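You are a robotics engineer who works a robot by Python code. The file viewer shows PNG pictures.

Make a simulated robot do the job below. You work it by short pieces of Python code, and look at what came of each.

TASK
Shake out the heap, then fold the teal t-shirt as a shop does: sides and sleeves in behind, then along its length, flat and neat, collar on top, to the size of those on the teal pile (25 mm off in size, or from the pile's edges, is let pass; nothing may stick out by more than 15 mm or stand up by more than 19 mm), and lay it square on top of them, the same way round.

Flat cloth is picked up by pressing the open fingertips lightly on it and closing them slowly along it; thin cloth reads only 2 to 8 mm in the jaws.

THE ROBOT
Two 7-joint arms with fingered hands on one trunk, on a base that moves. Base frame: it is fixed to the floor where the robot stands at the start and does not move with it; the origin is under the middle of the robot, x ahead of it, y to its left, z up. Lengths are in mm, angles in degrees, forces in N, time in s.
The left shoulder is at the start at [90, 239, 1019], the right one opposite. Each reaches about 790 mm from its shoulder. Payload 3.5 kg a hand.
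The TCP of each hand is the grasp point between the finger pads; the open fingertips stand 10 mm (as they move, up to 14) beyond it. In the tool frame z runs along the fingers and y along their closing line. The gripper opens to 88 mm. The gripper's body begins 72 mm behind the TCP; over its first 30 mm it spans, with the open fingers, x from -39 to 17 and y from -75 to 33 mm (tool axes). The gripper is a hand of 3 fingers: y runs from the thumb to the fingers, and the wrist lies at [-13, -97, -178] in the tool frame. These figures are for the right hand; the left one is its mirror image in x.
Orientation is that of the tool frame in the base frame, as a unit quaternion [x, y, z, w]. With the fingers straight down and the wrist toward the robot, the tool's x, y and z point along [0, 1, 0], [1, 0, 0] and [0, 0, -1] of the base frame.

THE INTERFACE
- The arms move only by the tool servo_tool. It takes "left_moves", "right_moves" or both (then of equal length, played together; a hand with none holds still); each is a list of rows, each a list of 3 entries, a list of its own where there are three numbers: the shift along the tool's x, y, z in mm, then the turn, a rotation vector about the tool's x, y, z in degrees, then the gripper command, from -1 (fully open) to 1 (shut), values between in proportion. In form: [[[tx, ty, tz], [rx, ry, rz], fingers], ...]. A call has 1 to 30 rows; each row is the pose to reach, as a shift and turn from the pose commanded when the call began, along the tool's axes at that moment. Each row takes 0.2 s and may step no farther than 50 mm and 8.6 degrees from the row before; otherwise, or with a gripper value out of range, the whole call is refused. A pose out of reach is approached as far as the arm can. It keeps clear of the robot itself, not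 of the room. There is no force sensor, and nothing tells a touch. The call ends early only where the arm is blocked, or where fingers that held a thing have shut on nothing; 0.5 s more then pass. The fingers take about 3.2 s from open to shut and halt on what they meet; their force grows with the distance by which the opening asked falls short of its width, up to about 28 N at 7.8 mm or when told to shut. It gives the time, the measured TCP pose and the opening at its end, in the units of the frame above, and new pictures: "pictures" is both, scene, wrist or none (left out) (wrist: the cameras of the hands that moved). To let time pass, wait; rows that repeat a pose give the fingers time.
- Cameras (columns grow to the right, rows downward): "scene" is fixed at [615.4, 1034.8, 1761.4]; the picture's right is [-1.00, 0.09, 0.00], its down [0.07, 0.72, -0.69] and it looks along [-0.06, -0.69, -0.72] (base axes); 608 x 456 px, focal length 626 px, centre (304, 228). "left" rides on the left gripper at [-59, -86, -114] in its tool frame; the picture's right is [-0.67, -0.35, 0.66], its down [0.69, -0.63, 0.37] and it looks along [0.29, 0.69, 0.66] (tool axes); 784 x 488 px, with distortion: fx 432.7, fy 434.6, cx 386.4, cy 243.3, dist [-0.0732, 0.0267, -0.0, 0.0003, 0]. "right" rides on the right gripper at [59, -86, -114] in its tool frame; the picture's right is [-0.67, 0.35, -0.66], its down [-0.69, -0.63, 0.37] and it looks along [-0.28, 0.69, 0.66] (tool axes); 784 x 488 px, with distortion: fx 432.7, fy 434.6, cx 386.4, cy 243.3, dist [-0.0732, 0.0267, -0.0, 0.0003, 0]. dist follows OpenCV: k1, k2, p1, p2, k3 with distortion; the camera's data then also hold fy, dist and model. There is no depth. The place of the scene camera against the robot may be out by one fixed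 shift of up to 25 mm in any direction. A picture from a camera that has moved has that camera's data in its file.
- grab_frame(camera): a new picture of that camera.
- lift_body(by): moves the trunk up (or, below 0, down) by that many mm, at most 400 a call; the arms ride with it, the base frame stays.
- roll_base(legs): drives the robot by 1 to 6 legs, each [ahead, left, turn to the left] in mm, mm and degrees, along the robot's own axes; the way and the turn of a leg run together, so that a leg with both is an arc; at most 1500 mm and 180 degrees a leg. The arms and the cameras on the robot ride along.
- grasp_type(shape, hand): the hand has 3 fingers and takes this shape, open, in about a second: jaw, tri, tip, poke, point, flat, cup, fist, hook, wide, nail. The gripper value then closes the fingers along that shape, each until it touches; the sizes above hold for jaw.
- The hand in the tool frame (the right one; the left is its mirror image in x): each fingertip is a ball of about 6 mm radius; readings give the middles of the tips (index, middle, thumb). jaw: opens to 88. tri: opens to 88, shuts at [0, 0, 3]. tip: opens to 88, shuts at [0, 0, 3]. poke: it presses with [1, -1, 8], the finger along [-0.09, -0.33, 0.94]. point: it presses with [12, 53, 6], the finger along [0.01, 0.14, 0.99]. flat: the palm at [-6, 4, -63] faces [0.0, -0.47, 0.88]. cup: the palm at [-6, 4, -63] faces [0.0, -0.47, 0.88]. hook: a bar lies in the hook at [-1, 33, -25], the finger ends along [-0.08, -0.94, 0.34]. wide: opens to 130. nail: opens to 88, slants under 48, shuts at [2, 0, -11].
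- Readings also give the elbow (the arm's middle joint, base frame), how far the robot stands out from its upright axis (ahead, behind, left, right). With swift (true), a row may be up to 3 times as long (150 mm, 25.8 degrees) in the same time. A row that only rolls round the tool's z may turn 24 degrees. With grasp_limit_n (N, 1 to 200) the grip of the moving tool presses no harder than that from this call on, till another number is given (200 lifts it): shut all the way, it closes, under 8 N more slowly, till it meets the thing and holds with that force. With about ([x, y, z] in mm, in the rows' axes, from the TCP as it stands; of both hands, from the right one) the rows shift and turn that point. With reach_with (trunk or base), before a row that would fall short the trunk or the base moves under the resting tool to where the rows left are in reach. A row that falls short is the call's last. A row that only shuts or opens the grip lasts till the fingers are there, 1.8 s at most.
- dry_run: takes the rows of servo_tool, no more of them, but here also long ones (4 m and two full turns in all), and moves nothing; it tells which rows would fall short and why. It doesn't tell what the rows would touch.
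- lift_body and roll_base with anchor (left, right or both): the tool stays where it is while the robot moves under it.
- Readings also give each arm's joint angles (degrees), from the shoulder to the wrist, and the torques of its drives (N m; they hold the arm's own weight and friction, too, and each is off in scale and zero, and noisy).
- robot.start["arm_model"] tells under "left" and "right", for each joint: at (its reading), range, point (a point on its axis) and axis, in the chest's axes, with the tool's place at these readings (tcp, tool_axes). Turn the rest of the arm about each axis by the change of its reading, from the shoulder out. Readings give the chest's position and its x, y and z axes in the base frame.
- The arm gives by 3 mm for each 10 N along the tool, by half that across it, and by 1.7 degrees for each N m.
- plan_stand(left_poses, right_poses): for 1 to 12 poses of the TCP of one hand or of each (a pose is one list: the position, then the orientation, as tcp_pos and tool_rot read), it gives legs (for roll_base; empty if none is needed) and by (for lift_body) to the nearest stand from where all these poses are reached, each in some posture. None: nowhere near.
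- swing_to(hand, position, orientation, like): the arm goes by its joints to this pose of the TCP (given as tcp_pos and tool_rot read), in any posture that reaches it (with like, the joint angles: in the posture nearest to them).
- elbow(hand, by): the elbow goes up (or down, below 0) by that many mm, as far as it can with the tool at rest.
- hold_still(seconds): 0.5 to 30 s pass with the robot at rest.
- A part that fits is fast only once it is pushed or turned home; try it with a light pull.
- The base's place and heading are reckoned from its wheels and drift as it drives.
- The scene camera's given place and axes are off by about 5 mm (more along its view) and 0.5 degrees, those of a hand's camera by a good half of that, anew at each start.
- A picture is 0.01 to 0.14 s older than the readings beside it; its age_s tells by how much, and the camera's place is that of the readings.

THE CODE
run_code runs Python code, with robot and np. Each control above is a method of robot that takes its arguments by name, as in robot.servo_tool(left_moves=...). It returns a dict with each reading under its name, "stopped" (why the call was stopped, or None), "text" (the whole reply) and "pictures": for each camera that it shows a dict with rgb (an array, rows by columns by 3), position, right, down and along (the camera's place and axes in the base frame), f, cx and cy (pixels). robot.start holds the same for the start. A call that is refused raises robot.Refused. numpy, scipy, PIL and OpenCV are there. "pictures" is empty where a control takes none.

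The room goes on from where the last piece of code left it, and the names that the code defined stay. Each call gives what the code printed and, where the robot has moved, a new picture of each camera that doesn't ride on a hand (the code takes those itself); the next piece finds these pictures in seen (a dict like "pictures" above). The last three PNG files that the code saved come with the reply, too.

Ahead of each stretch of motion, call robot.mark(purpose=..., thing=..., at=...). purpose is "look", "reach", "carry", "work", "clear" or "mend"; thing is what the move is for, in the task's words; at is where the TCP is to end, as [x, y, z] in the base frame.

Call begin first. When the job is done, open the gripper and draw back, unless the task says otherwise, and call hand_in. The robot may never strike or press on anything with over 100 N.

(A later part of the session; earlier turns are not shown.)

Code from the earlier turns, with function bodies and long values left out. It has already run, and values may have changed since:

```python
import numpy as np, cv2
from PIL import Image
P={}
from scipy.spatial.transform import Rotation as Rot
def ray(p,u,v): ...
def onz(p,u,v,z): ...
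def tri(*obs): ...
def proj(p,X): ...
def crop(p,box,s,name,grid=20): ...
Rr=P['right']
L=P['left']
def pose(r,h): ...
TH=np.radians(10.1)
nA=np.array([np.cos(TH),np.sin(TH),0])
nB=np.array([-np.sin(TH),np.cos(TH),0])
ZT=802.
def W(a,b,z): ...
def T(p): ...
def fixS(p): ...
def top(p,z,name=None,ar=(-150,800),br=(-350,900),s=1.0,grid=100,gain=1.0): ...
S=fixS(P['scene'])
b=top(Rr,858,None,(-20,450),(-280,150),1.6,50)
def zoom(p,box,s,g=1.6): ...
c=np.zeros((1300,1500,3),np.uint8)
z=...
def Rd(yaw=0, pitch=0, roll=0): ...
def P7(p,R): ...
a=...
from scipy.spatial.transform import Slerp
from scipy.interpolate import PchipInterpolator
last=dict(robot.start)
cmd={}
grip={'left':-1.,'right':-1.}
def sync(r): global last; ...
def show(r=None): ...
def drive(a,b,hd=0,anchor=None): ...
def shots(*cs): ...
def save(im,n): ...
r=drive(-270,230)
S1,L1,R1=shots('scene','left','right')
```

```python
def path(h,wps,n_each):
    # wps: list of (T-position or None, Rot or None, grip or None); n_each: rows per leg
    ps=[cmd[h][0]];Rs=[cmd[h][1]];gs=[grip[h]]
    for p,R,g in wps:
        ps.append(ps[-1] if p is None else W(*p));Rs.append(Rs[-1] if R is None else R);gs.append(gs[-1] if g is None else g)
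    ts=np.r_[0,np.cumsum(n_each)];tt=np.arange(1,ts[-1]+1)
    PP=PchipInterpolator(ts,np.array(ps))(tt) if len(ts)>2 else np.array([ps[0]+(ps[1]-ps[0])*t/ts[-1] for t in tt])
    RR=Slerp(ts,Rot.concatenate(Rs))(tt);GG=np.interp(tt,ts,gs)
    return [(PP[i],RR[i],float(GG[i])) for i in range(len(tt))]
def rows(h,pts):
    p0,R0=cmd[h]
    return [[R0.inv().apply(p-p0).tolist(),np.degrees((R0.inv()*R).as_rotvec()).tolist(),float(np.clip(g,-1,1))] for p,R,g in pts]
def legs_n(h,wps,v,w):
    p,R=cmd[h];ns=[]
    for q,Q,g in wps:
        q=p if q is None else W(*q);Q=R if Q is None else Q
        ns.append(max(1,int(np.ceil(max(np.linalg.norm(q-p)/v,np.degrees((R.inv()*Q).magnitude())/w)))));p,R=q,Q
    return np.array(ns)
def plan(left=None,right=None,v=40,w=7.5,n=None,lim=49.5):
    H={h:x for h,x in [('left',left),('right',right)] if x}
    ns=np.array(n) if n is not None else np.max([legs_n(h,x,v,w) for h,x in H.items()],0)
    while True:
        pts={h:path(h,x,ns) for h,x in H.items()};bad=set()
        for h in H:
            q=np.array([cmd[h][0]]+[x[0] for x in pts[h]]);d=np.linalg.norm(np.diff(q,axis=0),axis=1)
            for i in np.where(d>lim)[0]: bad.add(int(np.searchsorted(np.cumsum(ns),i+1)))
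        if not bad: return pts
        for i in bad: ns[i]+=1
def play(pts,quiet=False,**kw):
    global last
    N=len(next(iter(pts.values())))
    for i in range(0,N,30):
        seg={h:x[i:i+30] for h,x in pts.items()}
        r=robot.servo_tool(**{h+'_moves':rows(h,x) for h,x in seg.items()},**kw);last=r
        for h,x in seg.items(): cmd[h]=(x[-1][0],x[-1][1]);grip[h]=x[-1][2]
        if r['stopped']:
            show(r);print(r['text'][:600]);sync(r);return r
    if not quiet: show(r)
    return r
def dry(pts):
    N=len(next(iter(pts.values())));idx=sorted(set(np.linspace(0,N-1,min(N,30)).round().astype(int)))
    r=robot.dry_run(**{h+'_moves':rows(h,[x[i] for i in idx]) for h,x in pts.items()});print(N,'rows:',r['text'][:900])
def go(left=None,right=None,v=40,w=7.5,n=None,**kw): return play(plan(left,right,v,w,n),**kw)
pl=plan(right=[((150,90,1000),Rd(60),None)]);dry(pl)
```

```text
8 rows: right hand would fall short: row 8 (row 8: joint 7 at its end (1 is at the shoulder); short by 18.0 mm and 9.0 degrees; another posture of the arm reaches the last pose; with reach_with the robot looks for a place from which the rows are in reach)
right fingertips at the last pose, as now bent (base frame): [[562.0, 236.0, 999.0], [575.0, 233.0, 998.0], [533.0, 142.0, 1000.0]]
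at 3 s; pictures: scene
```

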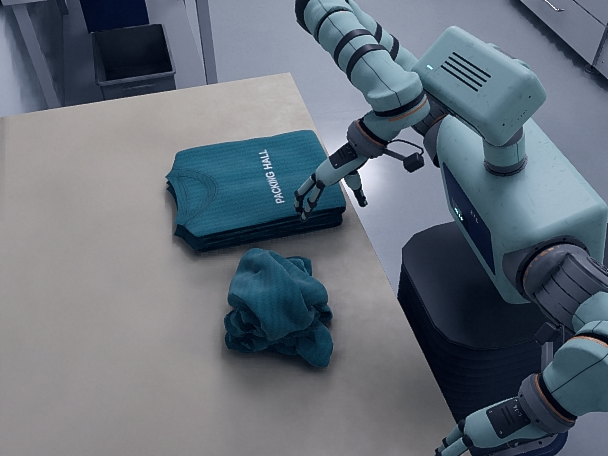

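```python
from scipy.optimize import least_squares
AM=robot.start['arm_model']
def fk(h,q,chest=None):
    m=AM[h];R=np.eye(3);t=np.zeros(3);pts=[]
    for i in range(7):
        p=np.array(m['point'][i]);pts.append(R@p+t)
        ax=np.array(m['axis'][i]);ax/=np.linalg.norm(ax)
        Ri=cv2.Rodrigues(ax*np.radians(q[i]-m['at'][i]))[0]
        t=t+R@(p-Ri@p);R=R@Ri
    c,C=chest or (np.array(last['chest position']),np.array(last['chest axes']).T)
    return c+C@(R@np.array(m['tcp'])+t), C@R@np.array(m['tool_axes']).T, [c+C@p for p in pts]
def ik(h,p,R,q0,chest=None,wq=0.02,qref=None,mar=3):
    rg=np.array(AM[h]['range']);lo,hi=rg[:,0]+mar,rg[:,1]-mar;Rm=R.as_matrix();qref=np.array(q0 if qref is None else qref,float)
    def f(q):
        a,B,_=fk(h,q,chest);return np.r_[a-p,200*cv2.Rodrigues(Rm.T@B)[0].ravel(),wq*(q-qref)]
    s=least_squares(f,np.clip(q0,lo+.01,hi-.01),bounds=(lo,hi),max_nfev=60)
    return s.x,np.linalg.norm(s.fun[:6])
for h in ['left','right']:
    a,B,pts=fk(h,last[h+'_joint angles']);print((a-cmd[h][0]).round(1),T(np.array(pts)).round())
rng=np.random.default_rng(0)
def sols(h,p,R,chest=None,N=25):
    rg=np.array(AM[h]['range']);out=[]
    for i in range(N):
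        q,e=ik(h,p,R,rng.uniform(rg[:,0],rg[:,1]),chest,wq=0.003)
        if e<2: out.append(q)
    return sorted(out,key=lambda q:(np.sign(q[5]),q[0]))
for yaw in [0,60]:
    print('yaw',yaw)
    for q in sols('right',W(190,130,850),Rd(yaw)): print(q.round(),T(fk('right',q)[2][3]).round())
```

```text
[-2.9 -2.1  2.5] [[-169.  404. 1012.]
 [-180.  471. 1019.]
 [-203.  558. 1021.]
 [-237.  767. 1043.]
 [-163.  750. 1101.]
 [ -20.  661. 1198.]
 [  13.  661. 1154.]]
[-2.8 -2.5  2.3] [[-169.   58. 1012.]
 [-148.    2. 1042.]
 [ -85.  -26. 1101.]
 [  66.  -63. 1246.]
 [  70.   32. 1257.]
 [  36.  222. 1239.]
 [  69.  222. 1195.]]
yaw 0
[  69.   44.  -41.  137.  107. -155.  144.] [  96. -140.  900.]
[  70.   44.  -41.  137.  107. -155.  144.] [  96. -140.  901.]
[  71.   46.  -43.  137.  105. -150.  142.] [  99. -146.  913.]
[  77.   51.  -49.  137.  100. -139.  139.] [ 104. -158.  946.]
[  93.   59.  -67.  138.   93. -118.  136.] [ 108. -170. 1026.]
[ 147.   53. -127.  137.   77.  -66.  141.] [  74.  -89. 1227.]
[  99.   61.  -74.  138. -161.  111. -116.] [ 108. -169. 1052.]
[  99.   61.  -74.  138. -161.  111. -116.] [ 108. -168. 1053.]
[ 106.   62.  -81.  138. -157.  105. -110.] [ 106. -165. 1078.]
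[ 139.   58. -118.  138. -142.   75.  -83.] [  85. -114. 1198.]
[ 151.   50. -131.  137. -138.   61.  -70.] [  67.  -73. 1242.]
yaw 60
[ 67.  63. -38. 129.  99. -84.  40.] [  55. -219.  950.]
[ 77.  70. -51. 130.  98. -71.  38.] [  55. -229.  999.]
[ 81.  72. -56. 130.  97. -67.  37.] [  55. -230. 1014.]
[ 84.  73. -60. 130.  97. -64.  37.] [  55. -230. 1027.]
[ 121.   76. -105.  130.   92.  -37.   35.] [  52. -208. 1134.]
[ 50.  16.  -2. 128. 159. 161. 101.] [ 36. -51. 782.]
[ 50.  17.  -3. 128. 161. 159. 103.] [ 36. -54. 782.]
[  53.   38.  -15.  128. -157.  121.  144.] [  48. -145.  834.]
[  53.   38.  -15.  128. -157.  121.  144.] [  48. -146.  835.]
[  63.   59.  -33.  129. -133.   90.  168.] [  55. -211.  927.]
[  64.   60.  -34.  129. -132.   88.  169.] [  55. -213.  933.]
[ 144.   68. -134.  130. -101.   17. -154.] [  48. -162. 1204.]
[ 152.   61. -144.  129. -102.    7. -144.] [  46. -131. 1233.]
at 3 s; pictures: none, as the robot has not moved
```

```python
pl=plan(right=[((175,70,990),Rd(35),None)]);dry(pl)
r=play(pl)
R2,=shots('right')
save(zoom(R2,(0,0,784,488),2,1.4),'a.png')
```

```text
5 rows: every row is in reach
right fingertips at the last pose, as now bent (base frame): [[609.0, 212.0, 989.0], [619.0, 202.0, 988.0], [542.0, 138.0, 990.0]]
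stopped None t 4.7 base [113.3, 253.3, 10.0] trunk [-112.0, 343.0] chest [176.5, 267.0, 1023.2]
left T [  80.7  649.1 1017.4] dcmd [ 0.3 -0.2 -0.1] dR 0.0 w 87.6 elbowT [-237.  767. 1042.] q [-36.0, 82.0, 92.0, 129.0, 134.0, -106.0, 61.0]
right T [173.7  69.1 991.1] dcmd [-1.1 -1.1  1.1] dR 0.3 w 87.6 elbowT [ -23. -257. 1139.] q [118.0, 93.0, -70.0, 135.0, -104.0, 75.0, -161.0]
at 5 s; pictures: scene, a.png
```

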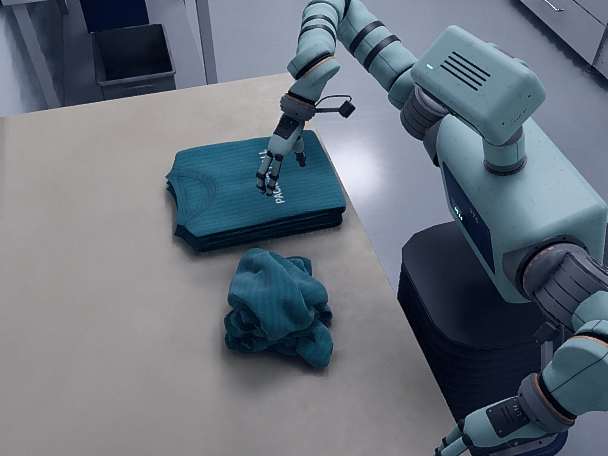

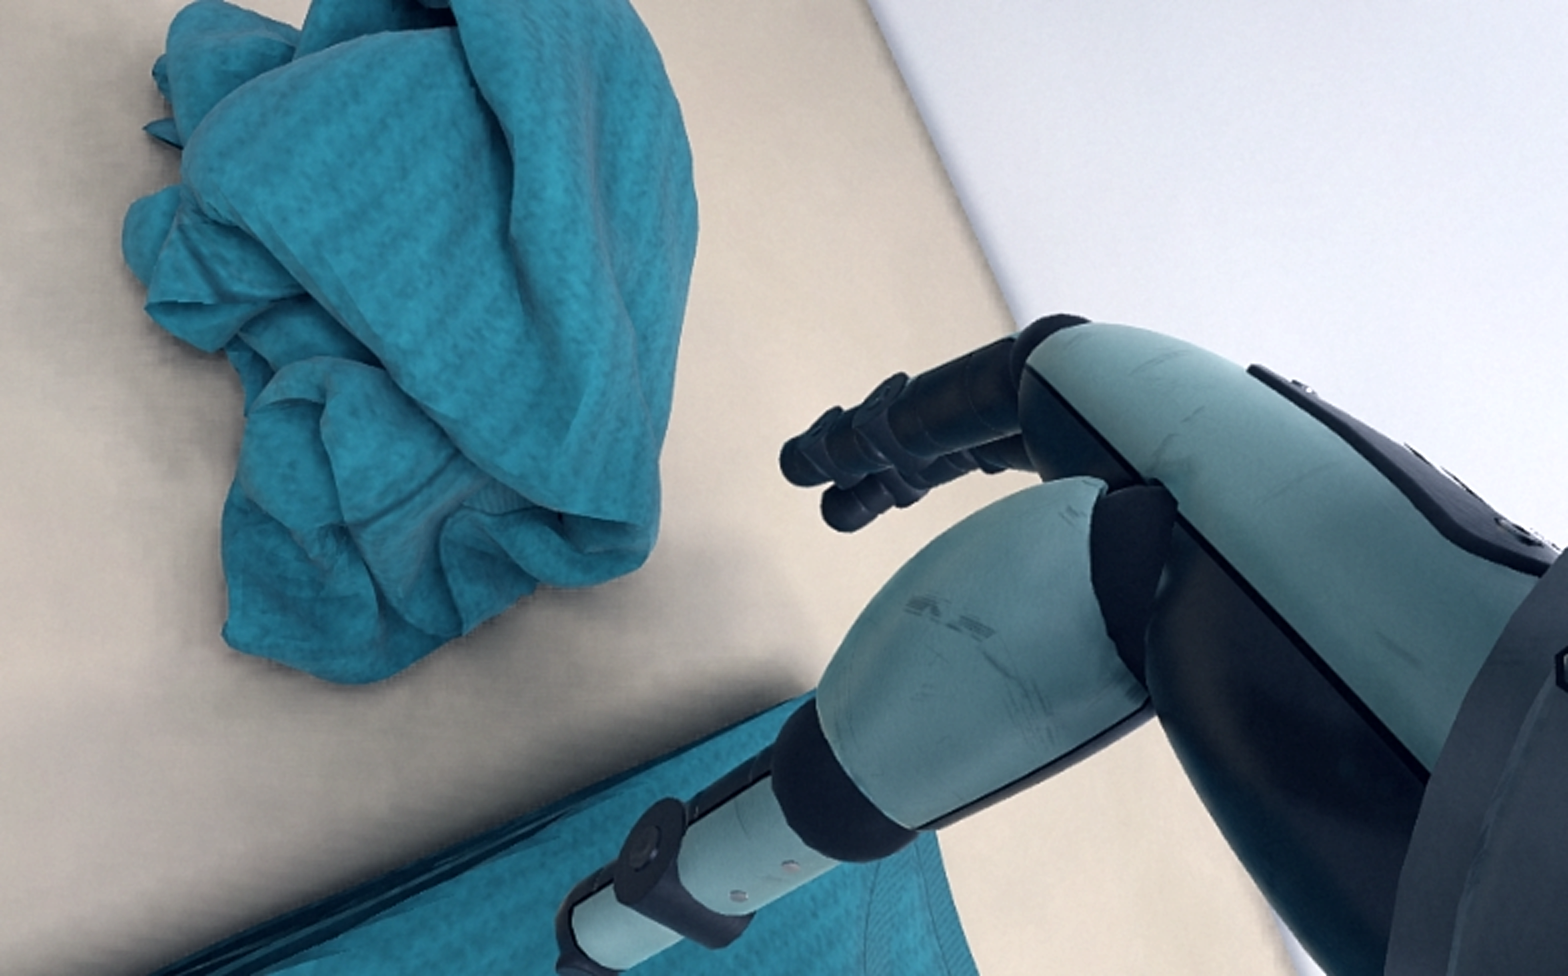

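```python
def crop(p,box,s,name=None,grid=20,g=1.5):
    x0,y0,x1,y1=box
    im=np.ascontiguousarray(zoom(p,box,s,g))
    for x in range((x0+grid-1)//grid*grid,x1,grid):
        X=int((x-x0+.5)*s);cv2.line(im,(X,0),(X,8),(255,0,0),1);cv2.putText(im,str(x),(X-12,20),0,.4,(255,0,0),1)
    for y in range((y0+grid-1)//grid*grid,y1,grid):
        Y=int((y-y0+.5)*s);cv2.line(im,(0,Y),(8,Y),(255,0,0),1);cv2.putText(im,str(y),(10,Y+4),0,.4,(255,0,0),1)
    if name: save(im,name)
    return im
crop(R2,(100,160,340,350),5.5,'a.png',g=1.9)
crop(Rr,(0,0,190,120),6,'b.png',g=1.9)
for a,b in [((111,315),(57,110)),((231,318),(133,77)),((268,295),(146,52)),((222,262),(96,30))]:
    x,e=tri((R2,*a),(Rr,*b));print(T(x).round(),e)
```

```text
[143. 131. 797.] [1.2, 1.2]
[214. 109. 809.] [0.1, 0.1]
[246. 118. 813.] [0.5, 0.5]
[203. 144. 841.] [1.6, 1.6]
at 5 s; pictures: a.png, b.png
```

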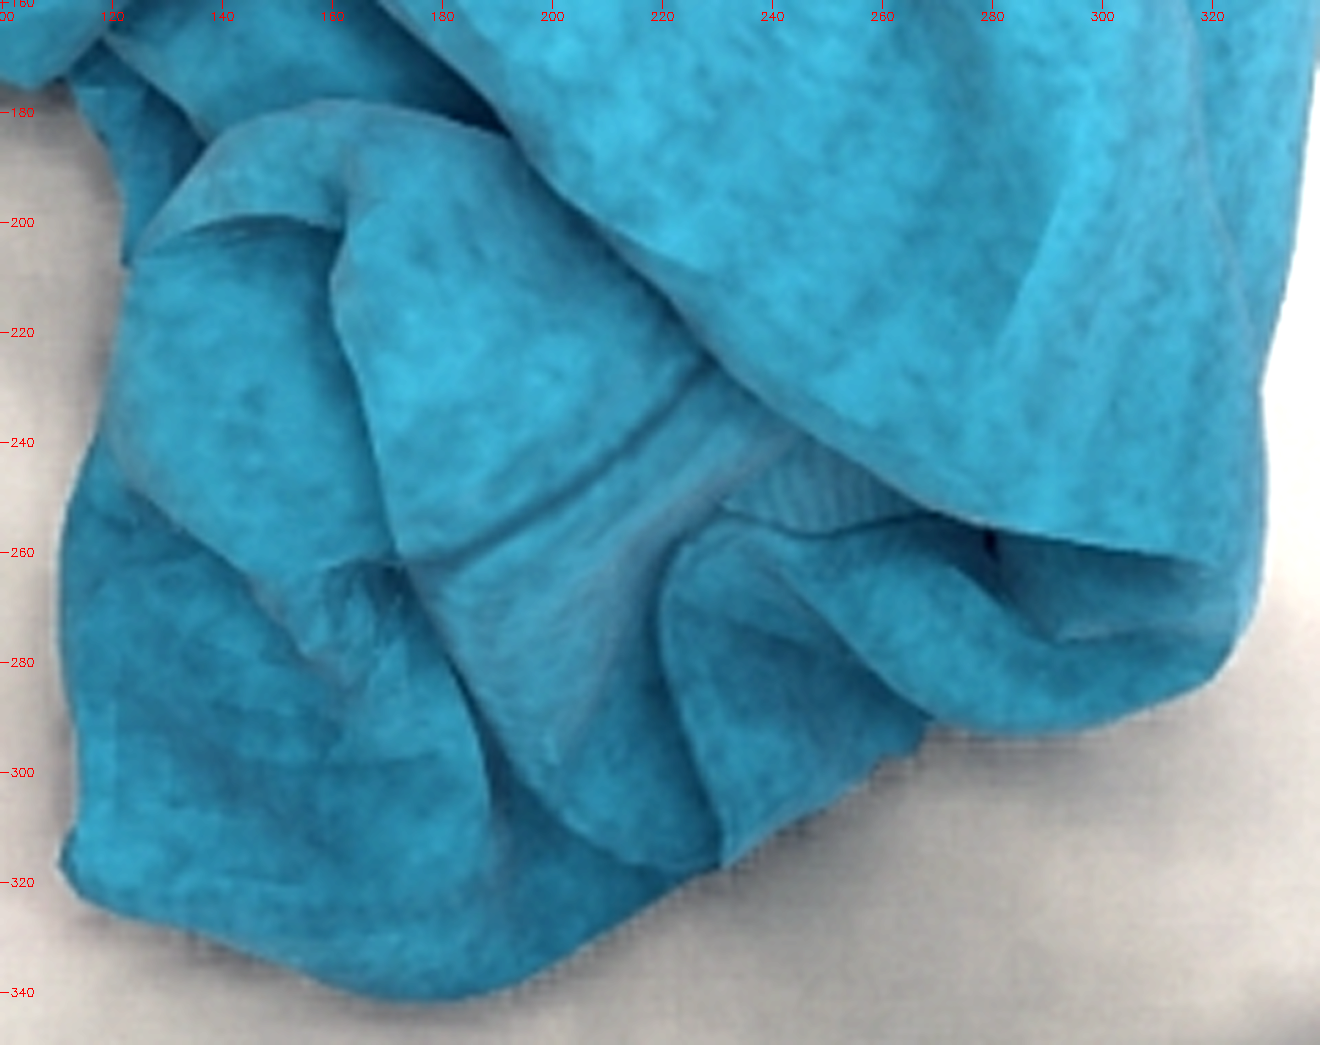

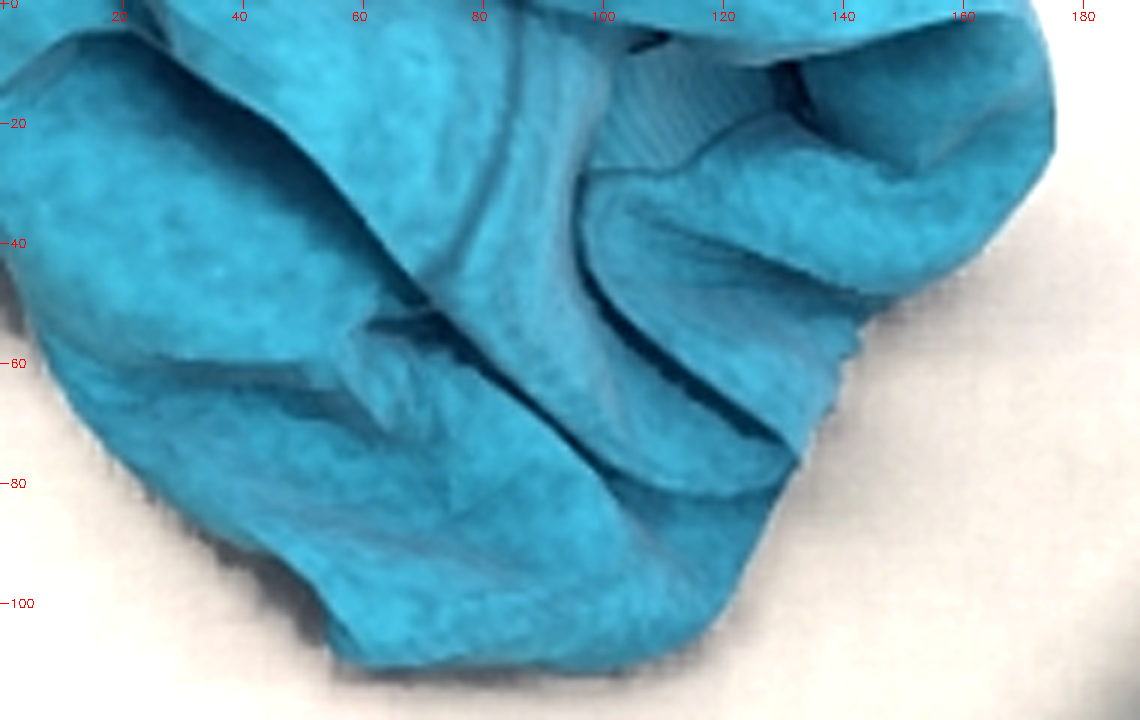

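```python
for a,b in [((250,254),(112,25)),((178,262),(72,50)),((200,298),(104,72)),((280,258),(131,13))]:
    x,e=tri((R2,*a),(Rr,*b));print(T(x).round(),e)
def G(wd): return float(np.clip(1-2*wd/88,-1,1))
Rg=Rd(8,5,22)
robot.mark(purpose='reach',thing='teal t-shirt',at=W(203,136,820).tolist())
pl=plan(right=[((198,105,895),Rg,G(62)),((203,136,820),Rg,G(60))],n=[5,4]);dry(pl)
r=play(pl)
R3,=shots('right')
save(zoom(R3,(0,0,784,488),1.5,1.4),'a.png')
```

```text
[235. 149. 824.] [0.4, 0.4]
[182. 150. 826.] [1.2, 1.2]
[196. 127. 811.] [0.8, 0.8]
[248. 140. 840.] [1.9, 1.9]
9 rows: every row is in reach
right fingertips at the last pose, as now bent (base frame): [[638.0, 263.0, 826.0], [644.0, 252.0, 819.0], [546.0, 228.0, 816.0]]
stopped None t 7.0 base [113.3, 253.3, 10.0] trunk [-112.0, 343.0] chest [176.8, 267.1, 1023.1]
left T [  80.7  649.1 1017.5] dcmd [ 0.3 -0.2  0. ] dR 0.0 w 87.6 elbowT [-238.  767. 1042.] q [-36.0, 82.0, 92.0, 129.0, 134.0, -106.0, 61.0]
right T [202.1 135.2 820.9] dcmd [-0.7 -0.9  0.9] dR 0.1 w 60.9 elbowT [  51. -233. 1040.] q [90.0, 76.0, -80.0, 140.0, -162.0, 65.0, -94.0]
at 7 s; pictures: scene, a.png
```

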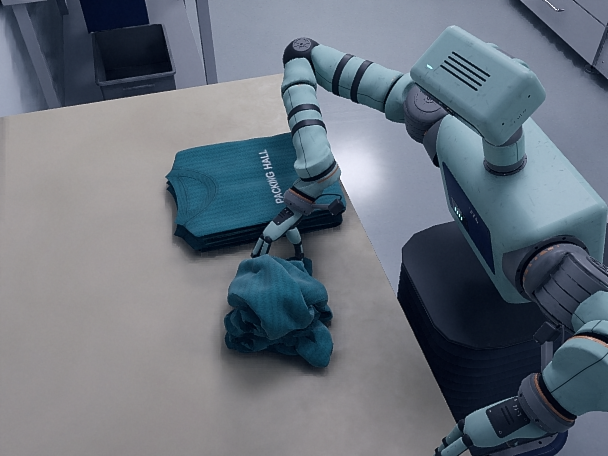

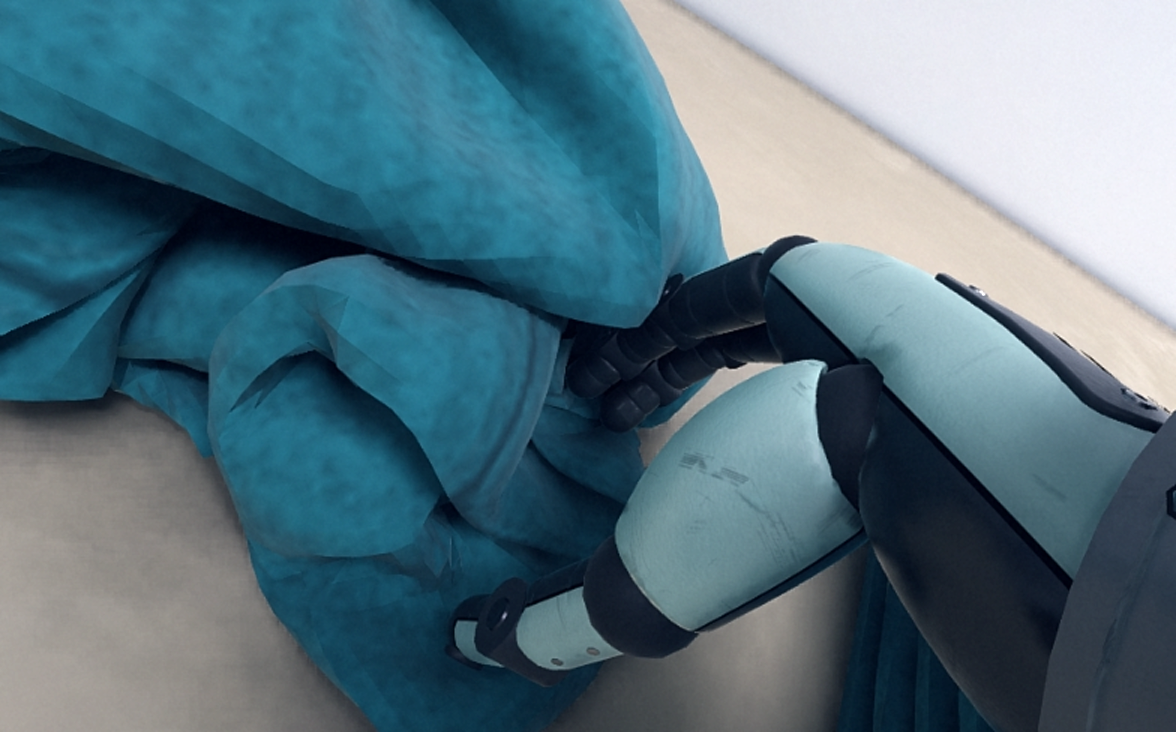

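```python
robot.mark(purpose='reach',thing='teal t-shirt',at=W(205,141,814).tolist())
r=go(right=[((205,141,814),None,G(40)),(None,None,1),(None,None,1)],n=[3,1,1])
pl=plan(right=[((220,200,1000),Rd(8,20,10),None),((260,290,1530),Rd(15,85,0),None)]);dry(pl)
R3,=shots('right')
save(zoom(R3,(0,0,784,488),1.5,1.4),'a.png')
```

```text
stopped None t 10.2 base [113.3, 253.3, 10.0] trunk [-112.0, 343.0] chest [176.3, 267.3, 1023.1]
left T [  80.4  649.4 1017.3] dcmd [ 0.   0.1 -0.2] dR 0.0 w 87.6 elbowT [-237.  767. 1042.] q [-36.0, 82.0, 92.0, 129.0, 134.0, -106.0, 61.0]
right T [204.1 140.  816.8] dcmd [-0.7 -1.1  2.8] dR 0.2 w 0.0 elbowT [  56. -229. 1036.] q [89.0, 74.0, -80.0, 140.0, -163.0, 65.0, -94.0]
19 rows: every row is in reach
right fingertips at the last pose, as now bent (base frame): [[626.0, 412.0, 1539.0], [630.0, 397.0, 1541.0], [626.0, 406.0, 1525.0]]
at 10 s; pictures: scene, a.png
```

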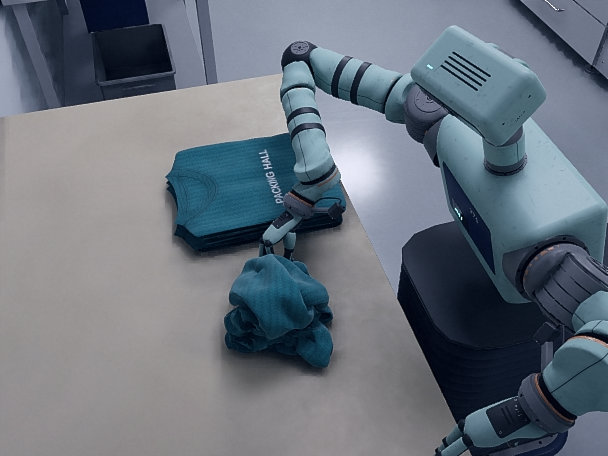

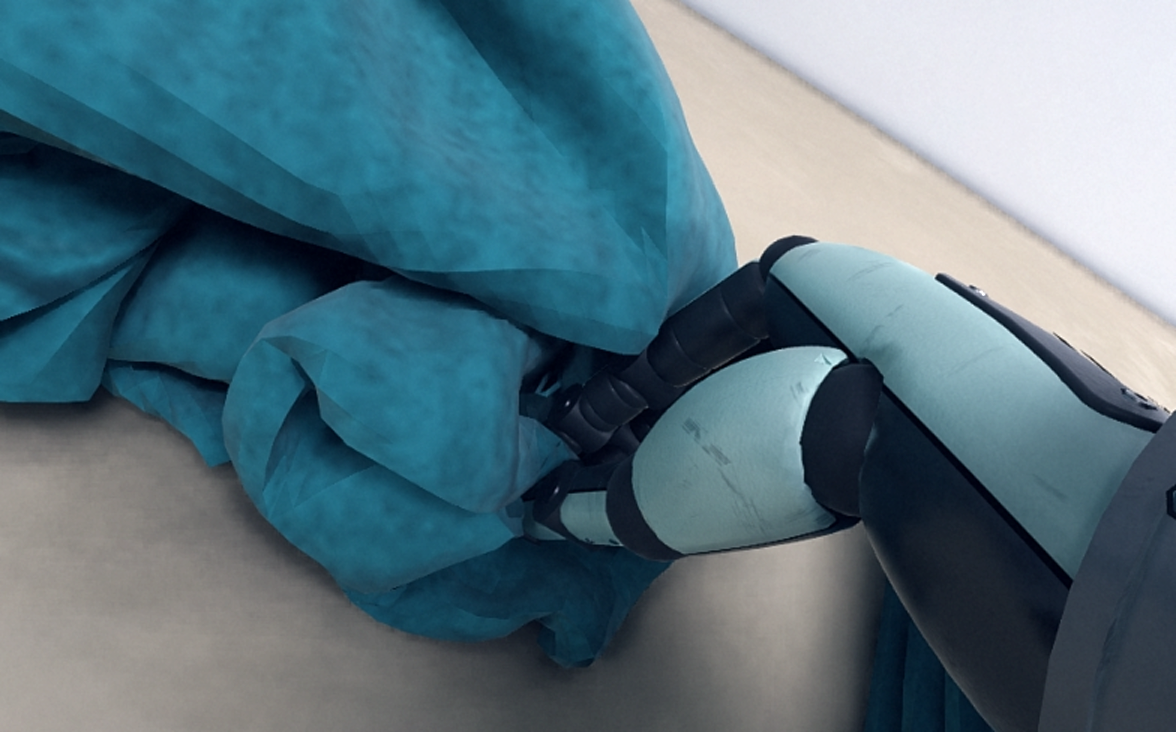

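```python
robot.mark(purpose='work',thing='teal t-shirt',at=W(260,290,1530).tolist())
r=play(pl)
S3,L3,R3=shots('scene','left','right')
save(zoom(S3,(0,0,608,456),2.4,1.3),'s.png')
save(np.vstack([L3['rgb'],R3['rgb']]),'a.png')
```

```text
stopped None t 14.6 base [113.3, 253.3, 10.0] trunk [-112.0, 343.0] chest [176.6, 268.4, 1022.9]
left T [  80.8  649.7 1017.1] dcmd [ 0.3  0.4 -0.4] dR 0.0 w 87.6 elbowT [-237.  767. 1043.] q [-36.0, 82.0, 92.0, 129.0, 134.0, -106.0, 61.0]
right T [ 259.3  290.5 1531.8] dcmd [-0.7  0.4  1.8] dR 0.2 w 0.0 elbowT [   5.   -6. 1305.] q [165.0, 41.0, -82.0, 68.0, -163.0, 62.0, -118.0]
at 17 s; pictures: scene, s.png, a.png
```

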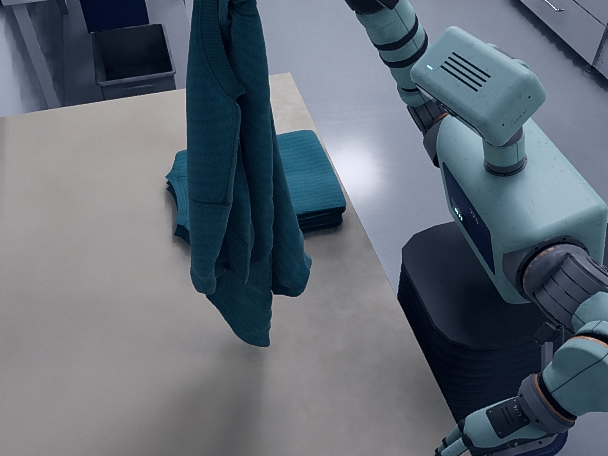

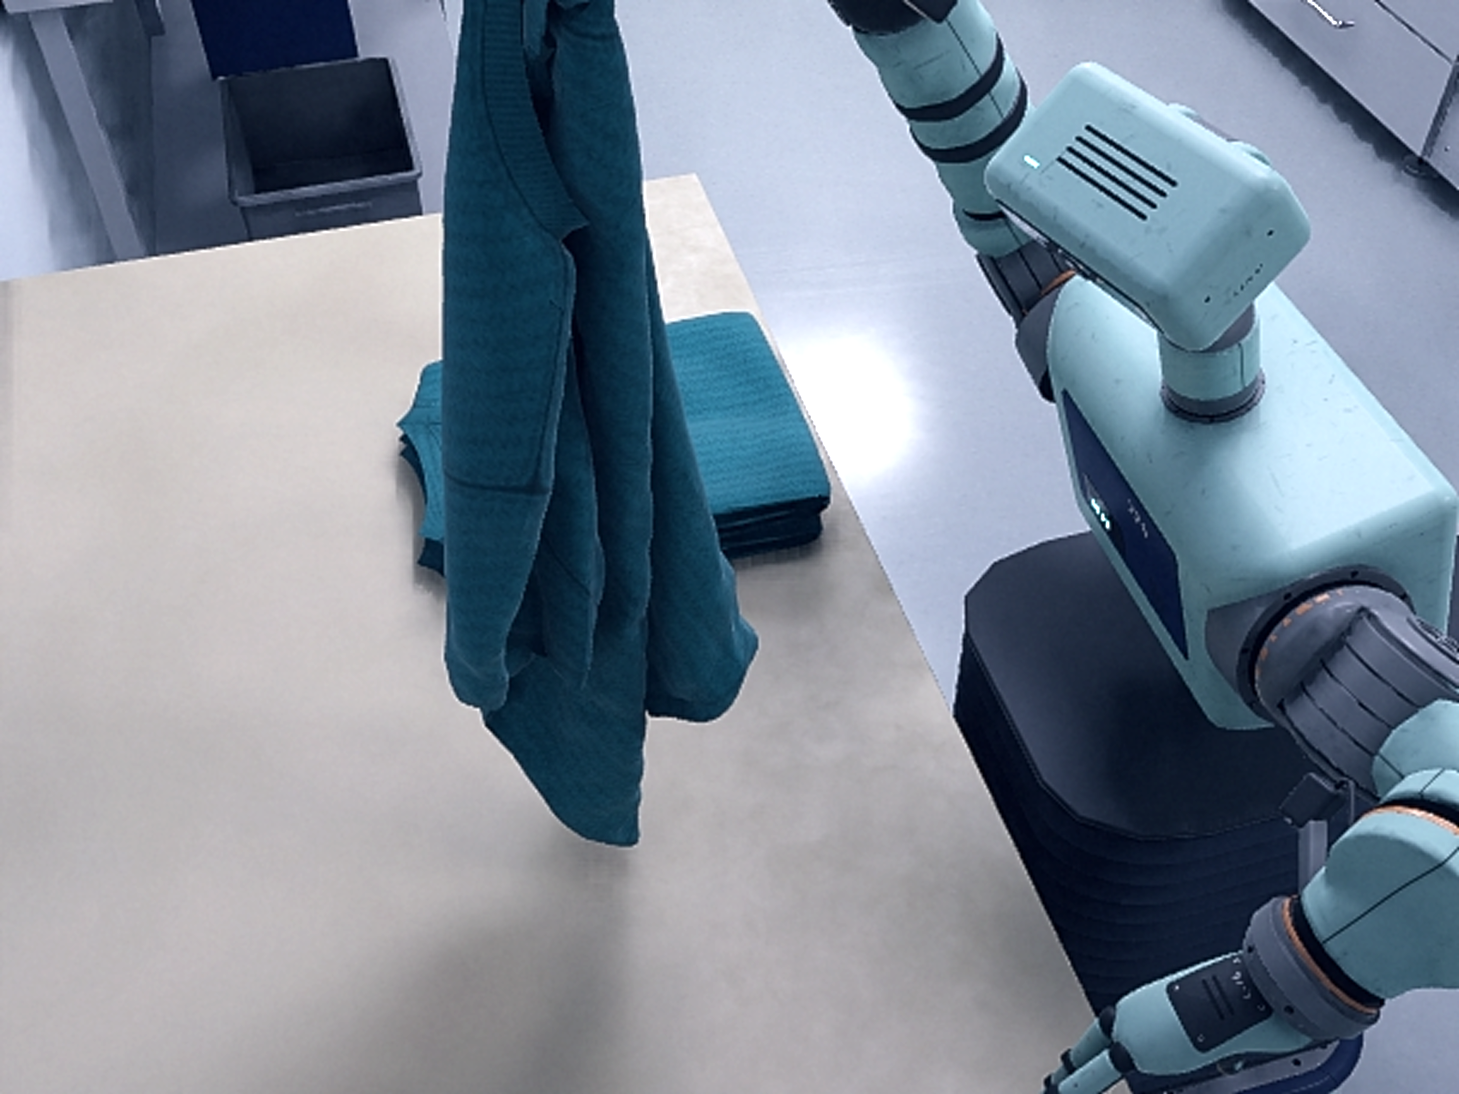

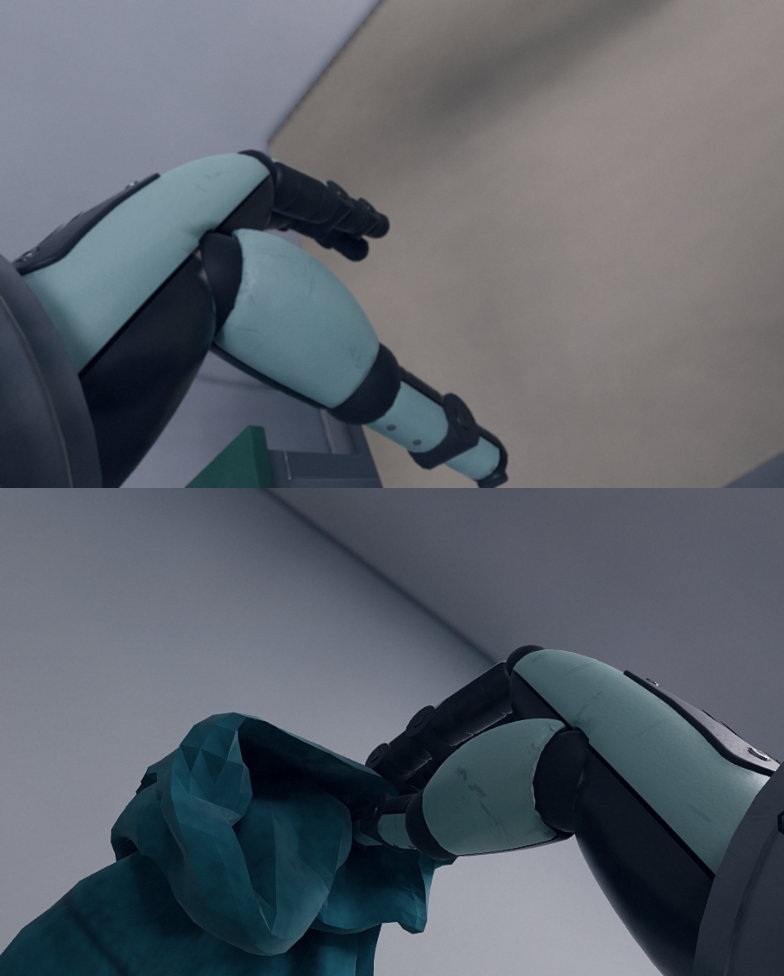

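```python
def RT(z,y):
    z=np.array(z,float);z/=np.linalg.norm(z);y=np.array(y,float);y-=z*(y@z);y/=np.linalg.norm(y)
    return Rot.from_euler('z',TH)*Rot.from_matrix(np.c_[np.cross(y,z),y,z])
def az(d,e=0): d,e=np.radians([d,e]);return np.array([np.cos(d)*np.cos(e),np.sin(d)*np.cos(e),np.sin(e)])
def onb(p,u,v,b):
    o,d=ray(p,u,v);s=(b-o@nB)/(d@nB);return T(o+s*d).round()
for nm,u,v,b in [('low',266,347,290),('neck',243,92,330),('tip',228,203,340),('cuff',200,293,340)]: print(nm,onb(S3,u,v,b))
Rl=RT(az(-60,-10),az(30))
pl=plan(left=[((130,520,1200),Rl,G(60))]);dry(pl)
def simq(h,pts,q=None,chest=None,step=1):
    q=np.array(last[h+'_joint angles'] if q is None else q);out=[]
    for p,R,g in pts[::step]:
        q,e=ik(h,p,R,q,chest);out.append(np.r_[q,e])
    return np.array(out).round()
print(simq('left',pl['left']))
```

```text
low [266. 290. 796.]
neck [ 274.  330. 1366.]
tip [ 307.  340. 1214.]
cuff [ 362.  340. 1050.]
12 rows: every row is in reach
left fingertips at the last pose, as now bent (base frame): [[494.0, 638.0, 1206.0], [493.0, 639.0, 1192.0], [417.0, 575.0, 1202.0]]
[[ -35.   82.   93.  127.  136. -103.   64.    0.]
 [ -35.   83.   94.  125.  138. -101.   67.    0.]
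 [ -34.   83.   94.  124.  139.  -97.   71.    0.]
 [ -33.   83.   95.  124.  140.  -94.   74.    0.]
 [ -33.   83.   95.  124.  139.  -90.   78.    0.]
 [ -32.   83.   95.  124.  139.  -85.   82.    0.]
 [ -32.   82.   96.  125.  137.  -80.   86.    0.]
 [ -31.   82.   96.  126.  135.  -75.   91.    0.]
 [ -32.   82.   97.  127.  132.  -69.   97.    0.]
 [ -32.   83.   97.  129.  127.  -63.  104.    0.]
 [ -32.   83.   97.  131.  121.  -58.  113.    0.]
 [ -32.   84.   98.  133.  114.  -53.  124.    0.]]
at 18 s; pictures: scene
```

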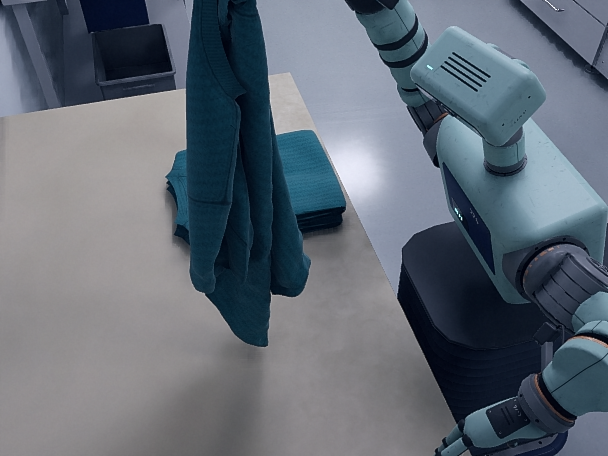

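```python
robot.mark(purpose='reach',thing='teal t-shirt',at=W(130,520,1200).tolist())
r=play(pl)
S4,L4=shots('scene','left')
crop(S4,(150,0,350,360),3.5,'s.png')
crop(L4,(0,0,784,488),1.9,'a.png',grid=40)
```

```text
stopped None t 21.1 base [113.3, 253.3, 10.0] trunk [-112.0, 343.0] chest [176.8, 267.9, 1022.9]
left T [ 130.3  519.8 1200. ] dcmd [ 0.3 -0.2  0. ] dR 0.2 w 63.9 elbowT [-220.  769. 1045.] q [-30.0, 84.0, 98.0, 133.0, 114.0, -55.0, 124.0]
right T [ 259.5  290.1 1531.3] dcmd [-0.5 -0.   1.3] dR 0.1 w 0.0 elbowT [   5.   -6. 1305.] q [165.0, 41.0, -82.0, 68.0, -164.0, 62.0, -118.0]
at 21 s; pictures: scene, s.png, a.png
```

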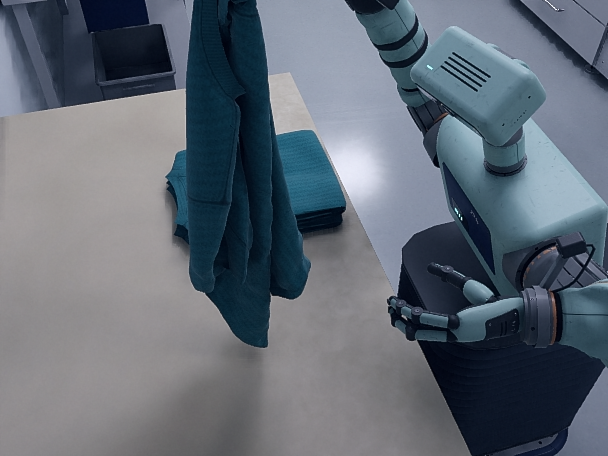

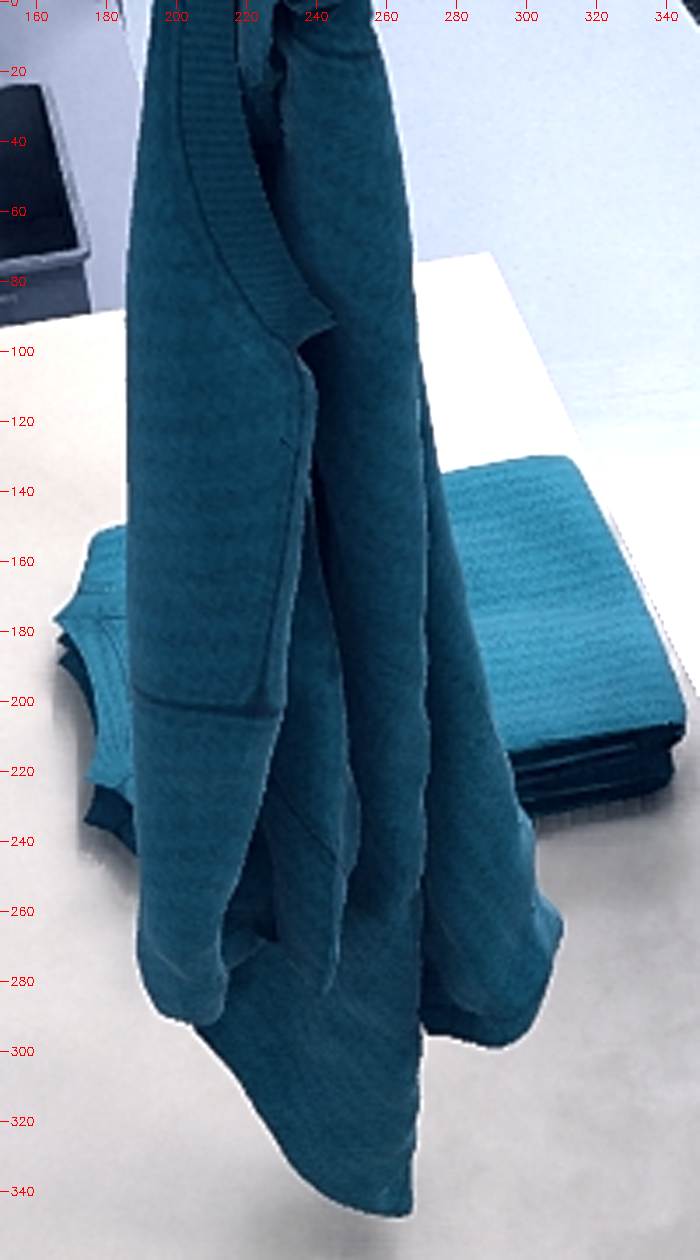

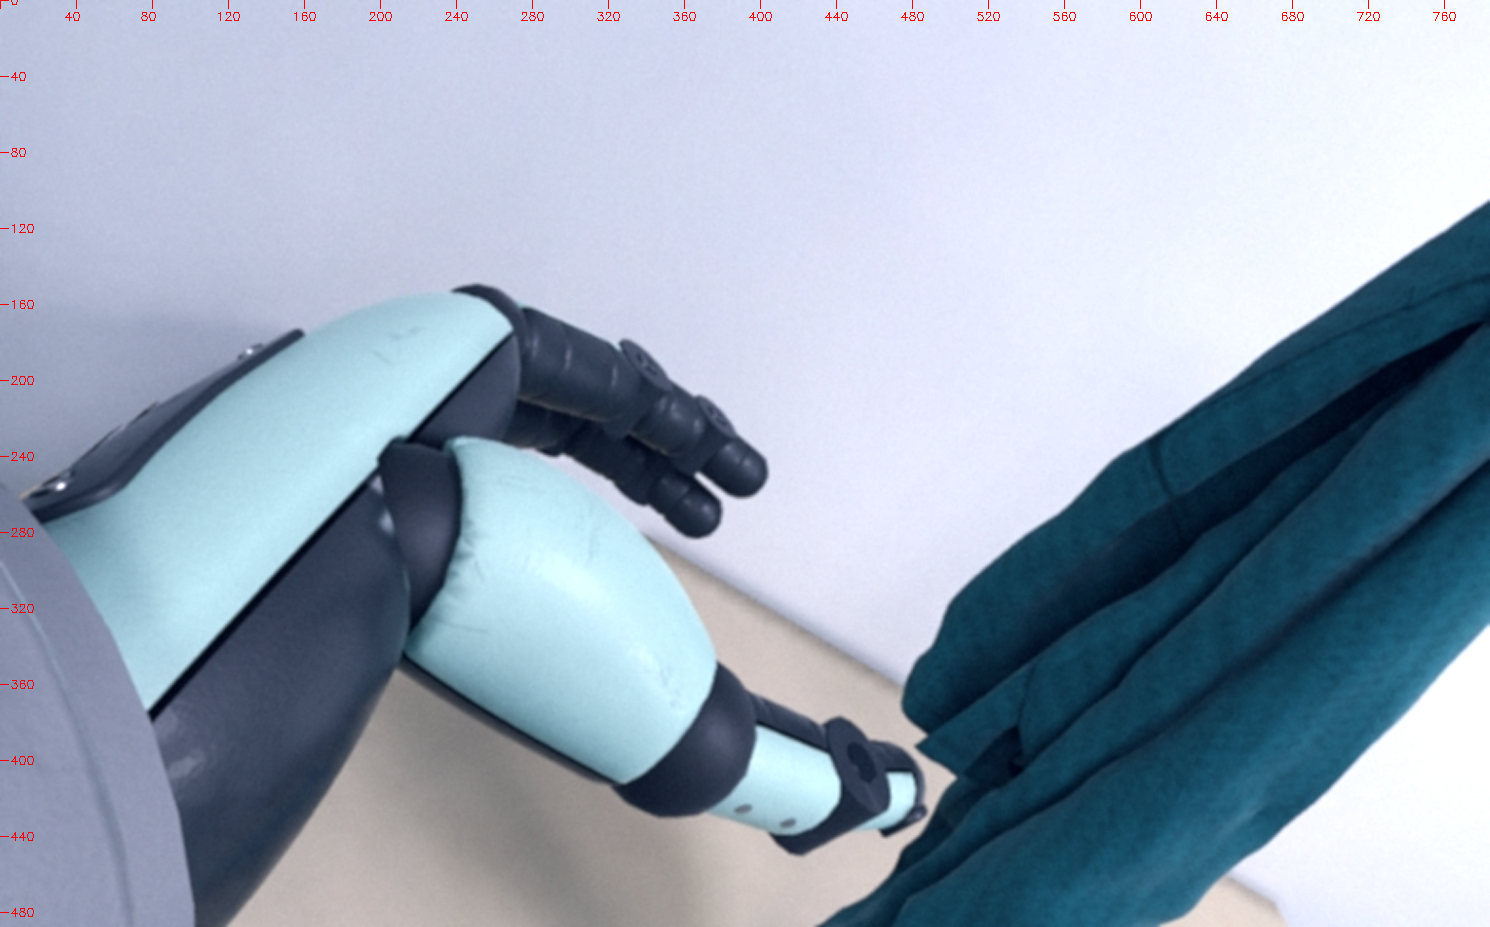

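```python
crop(L4,(460,110,784,420),4,'a.png',g=2.6)
for a,b in [((224,202),(608,232)),((229,204),(618,262)),((235,104),(780,148)),((243,284),(483,392)),((205,291),(476,368))]:
    x,e=tri((S4,*a),(L4,*b));print(T(x).round(),e)
# how the fingertips project in the scene picture now
p,R=pose(last,'left');tips=p+R.apply(np.array(last['left_fingertips']));print(proj(S4,tips).round(1))
im=crop(S4,(370,245,480,350),8)
for u,v in proj(S4,tips): cv2.circle(im,(int((u-370+.5)*8),int((v-245+.5)*8)),4,(255,0,0),-1)
save(im,'s.png')
```

```text
[ 315.  374. 1249.] [0.7, 0.7]
[ 306.  358. 1234.] [3.1, 3.1]
[ 287.  342. 1358.] [3.2, 3.2]
[ 302.  360. 1075.] [0.8, 0.8]
[ 355.  348. 1061.] [0.4, 0.4]
[[389.4 302.9]
 [390.1 311.6]
 [428.3 271.2]]
at 21 s; pictures: a.png, s.png
```

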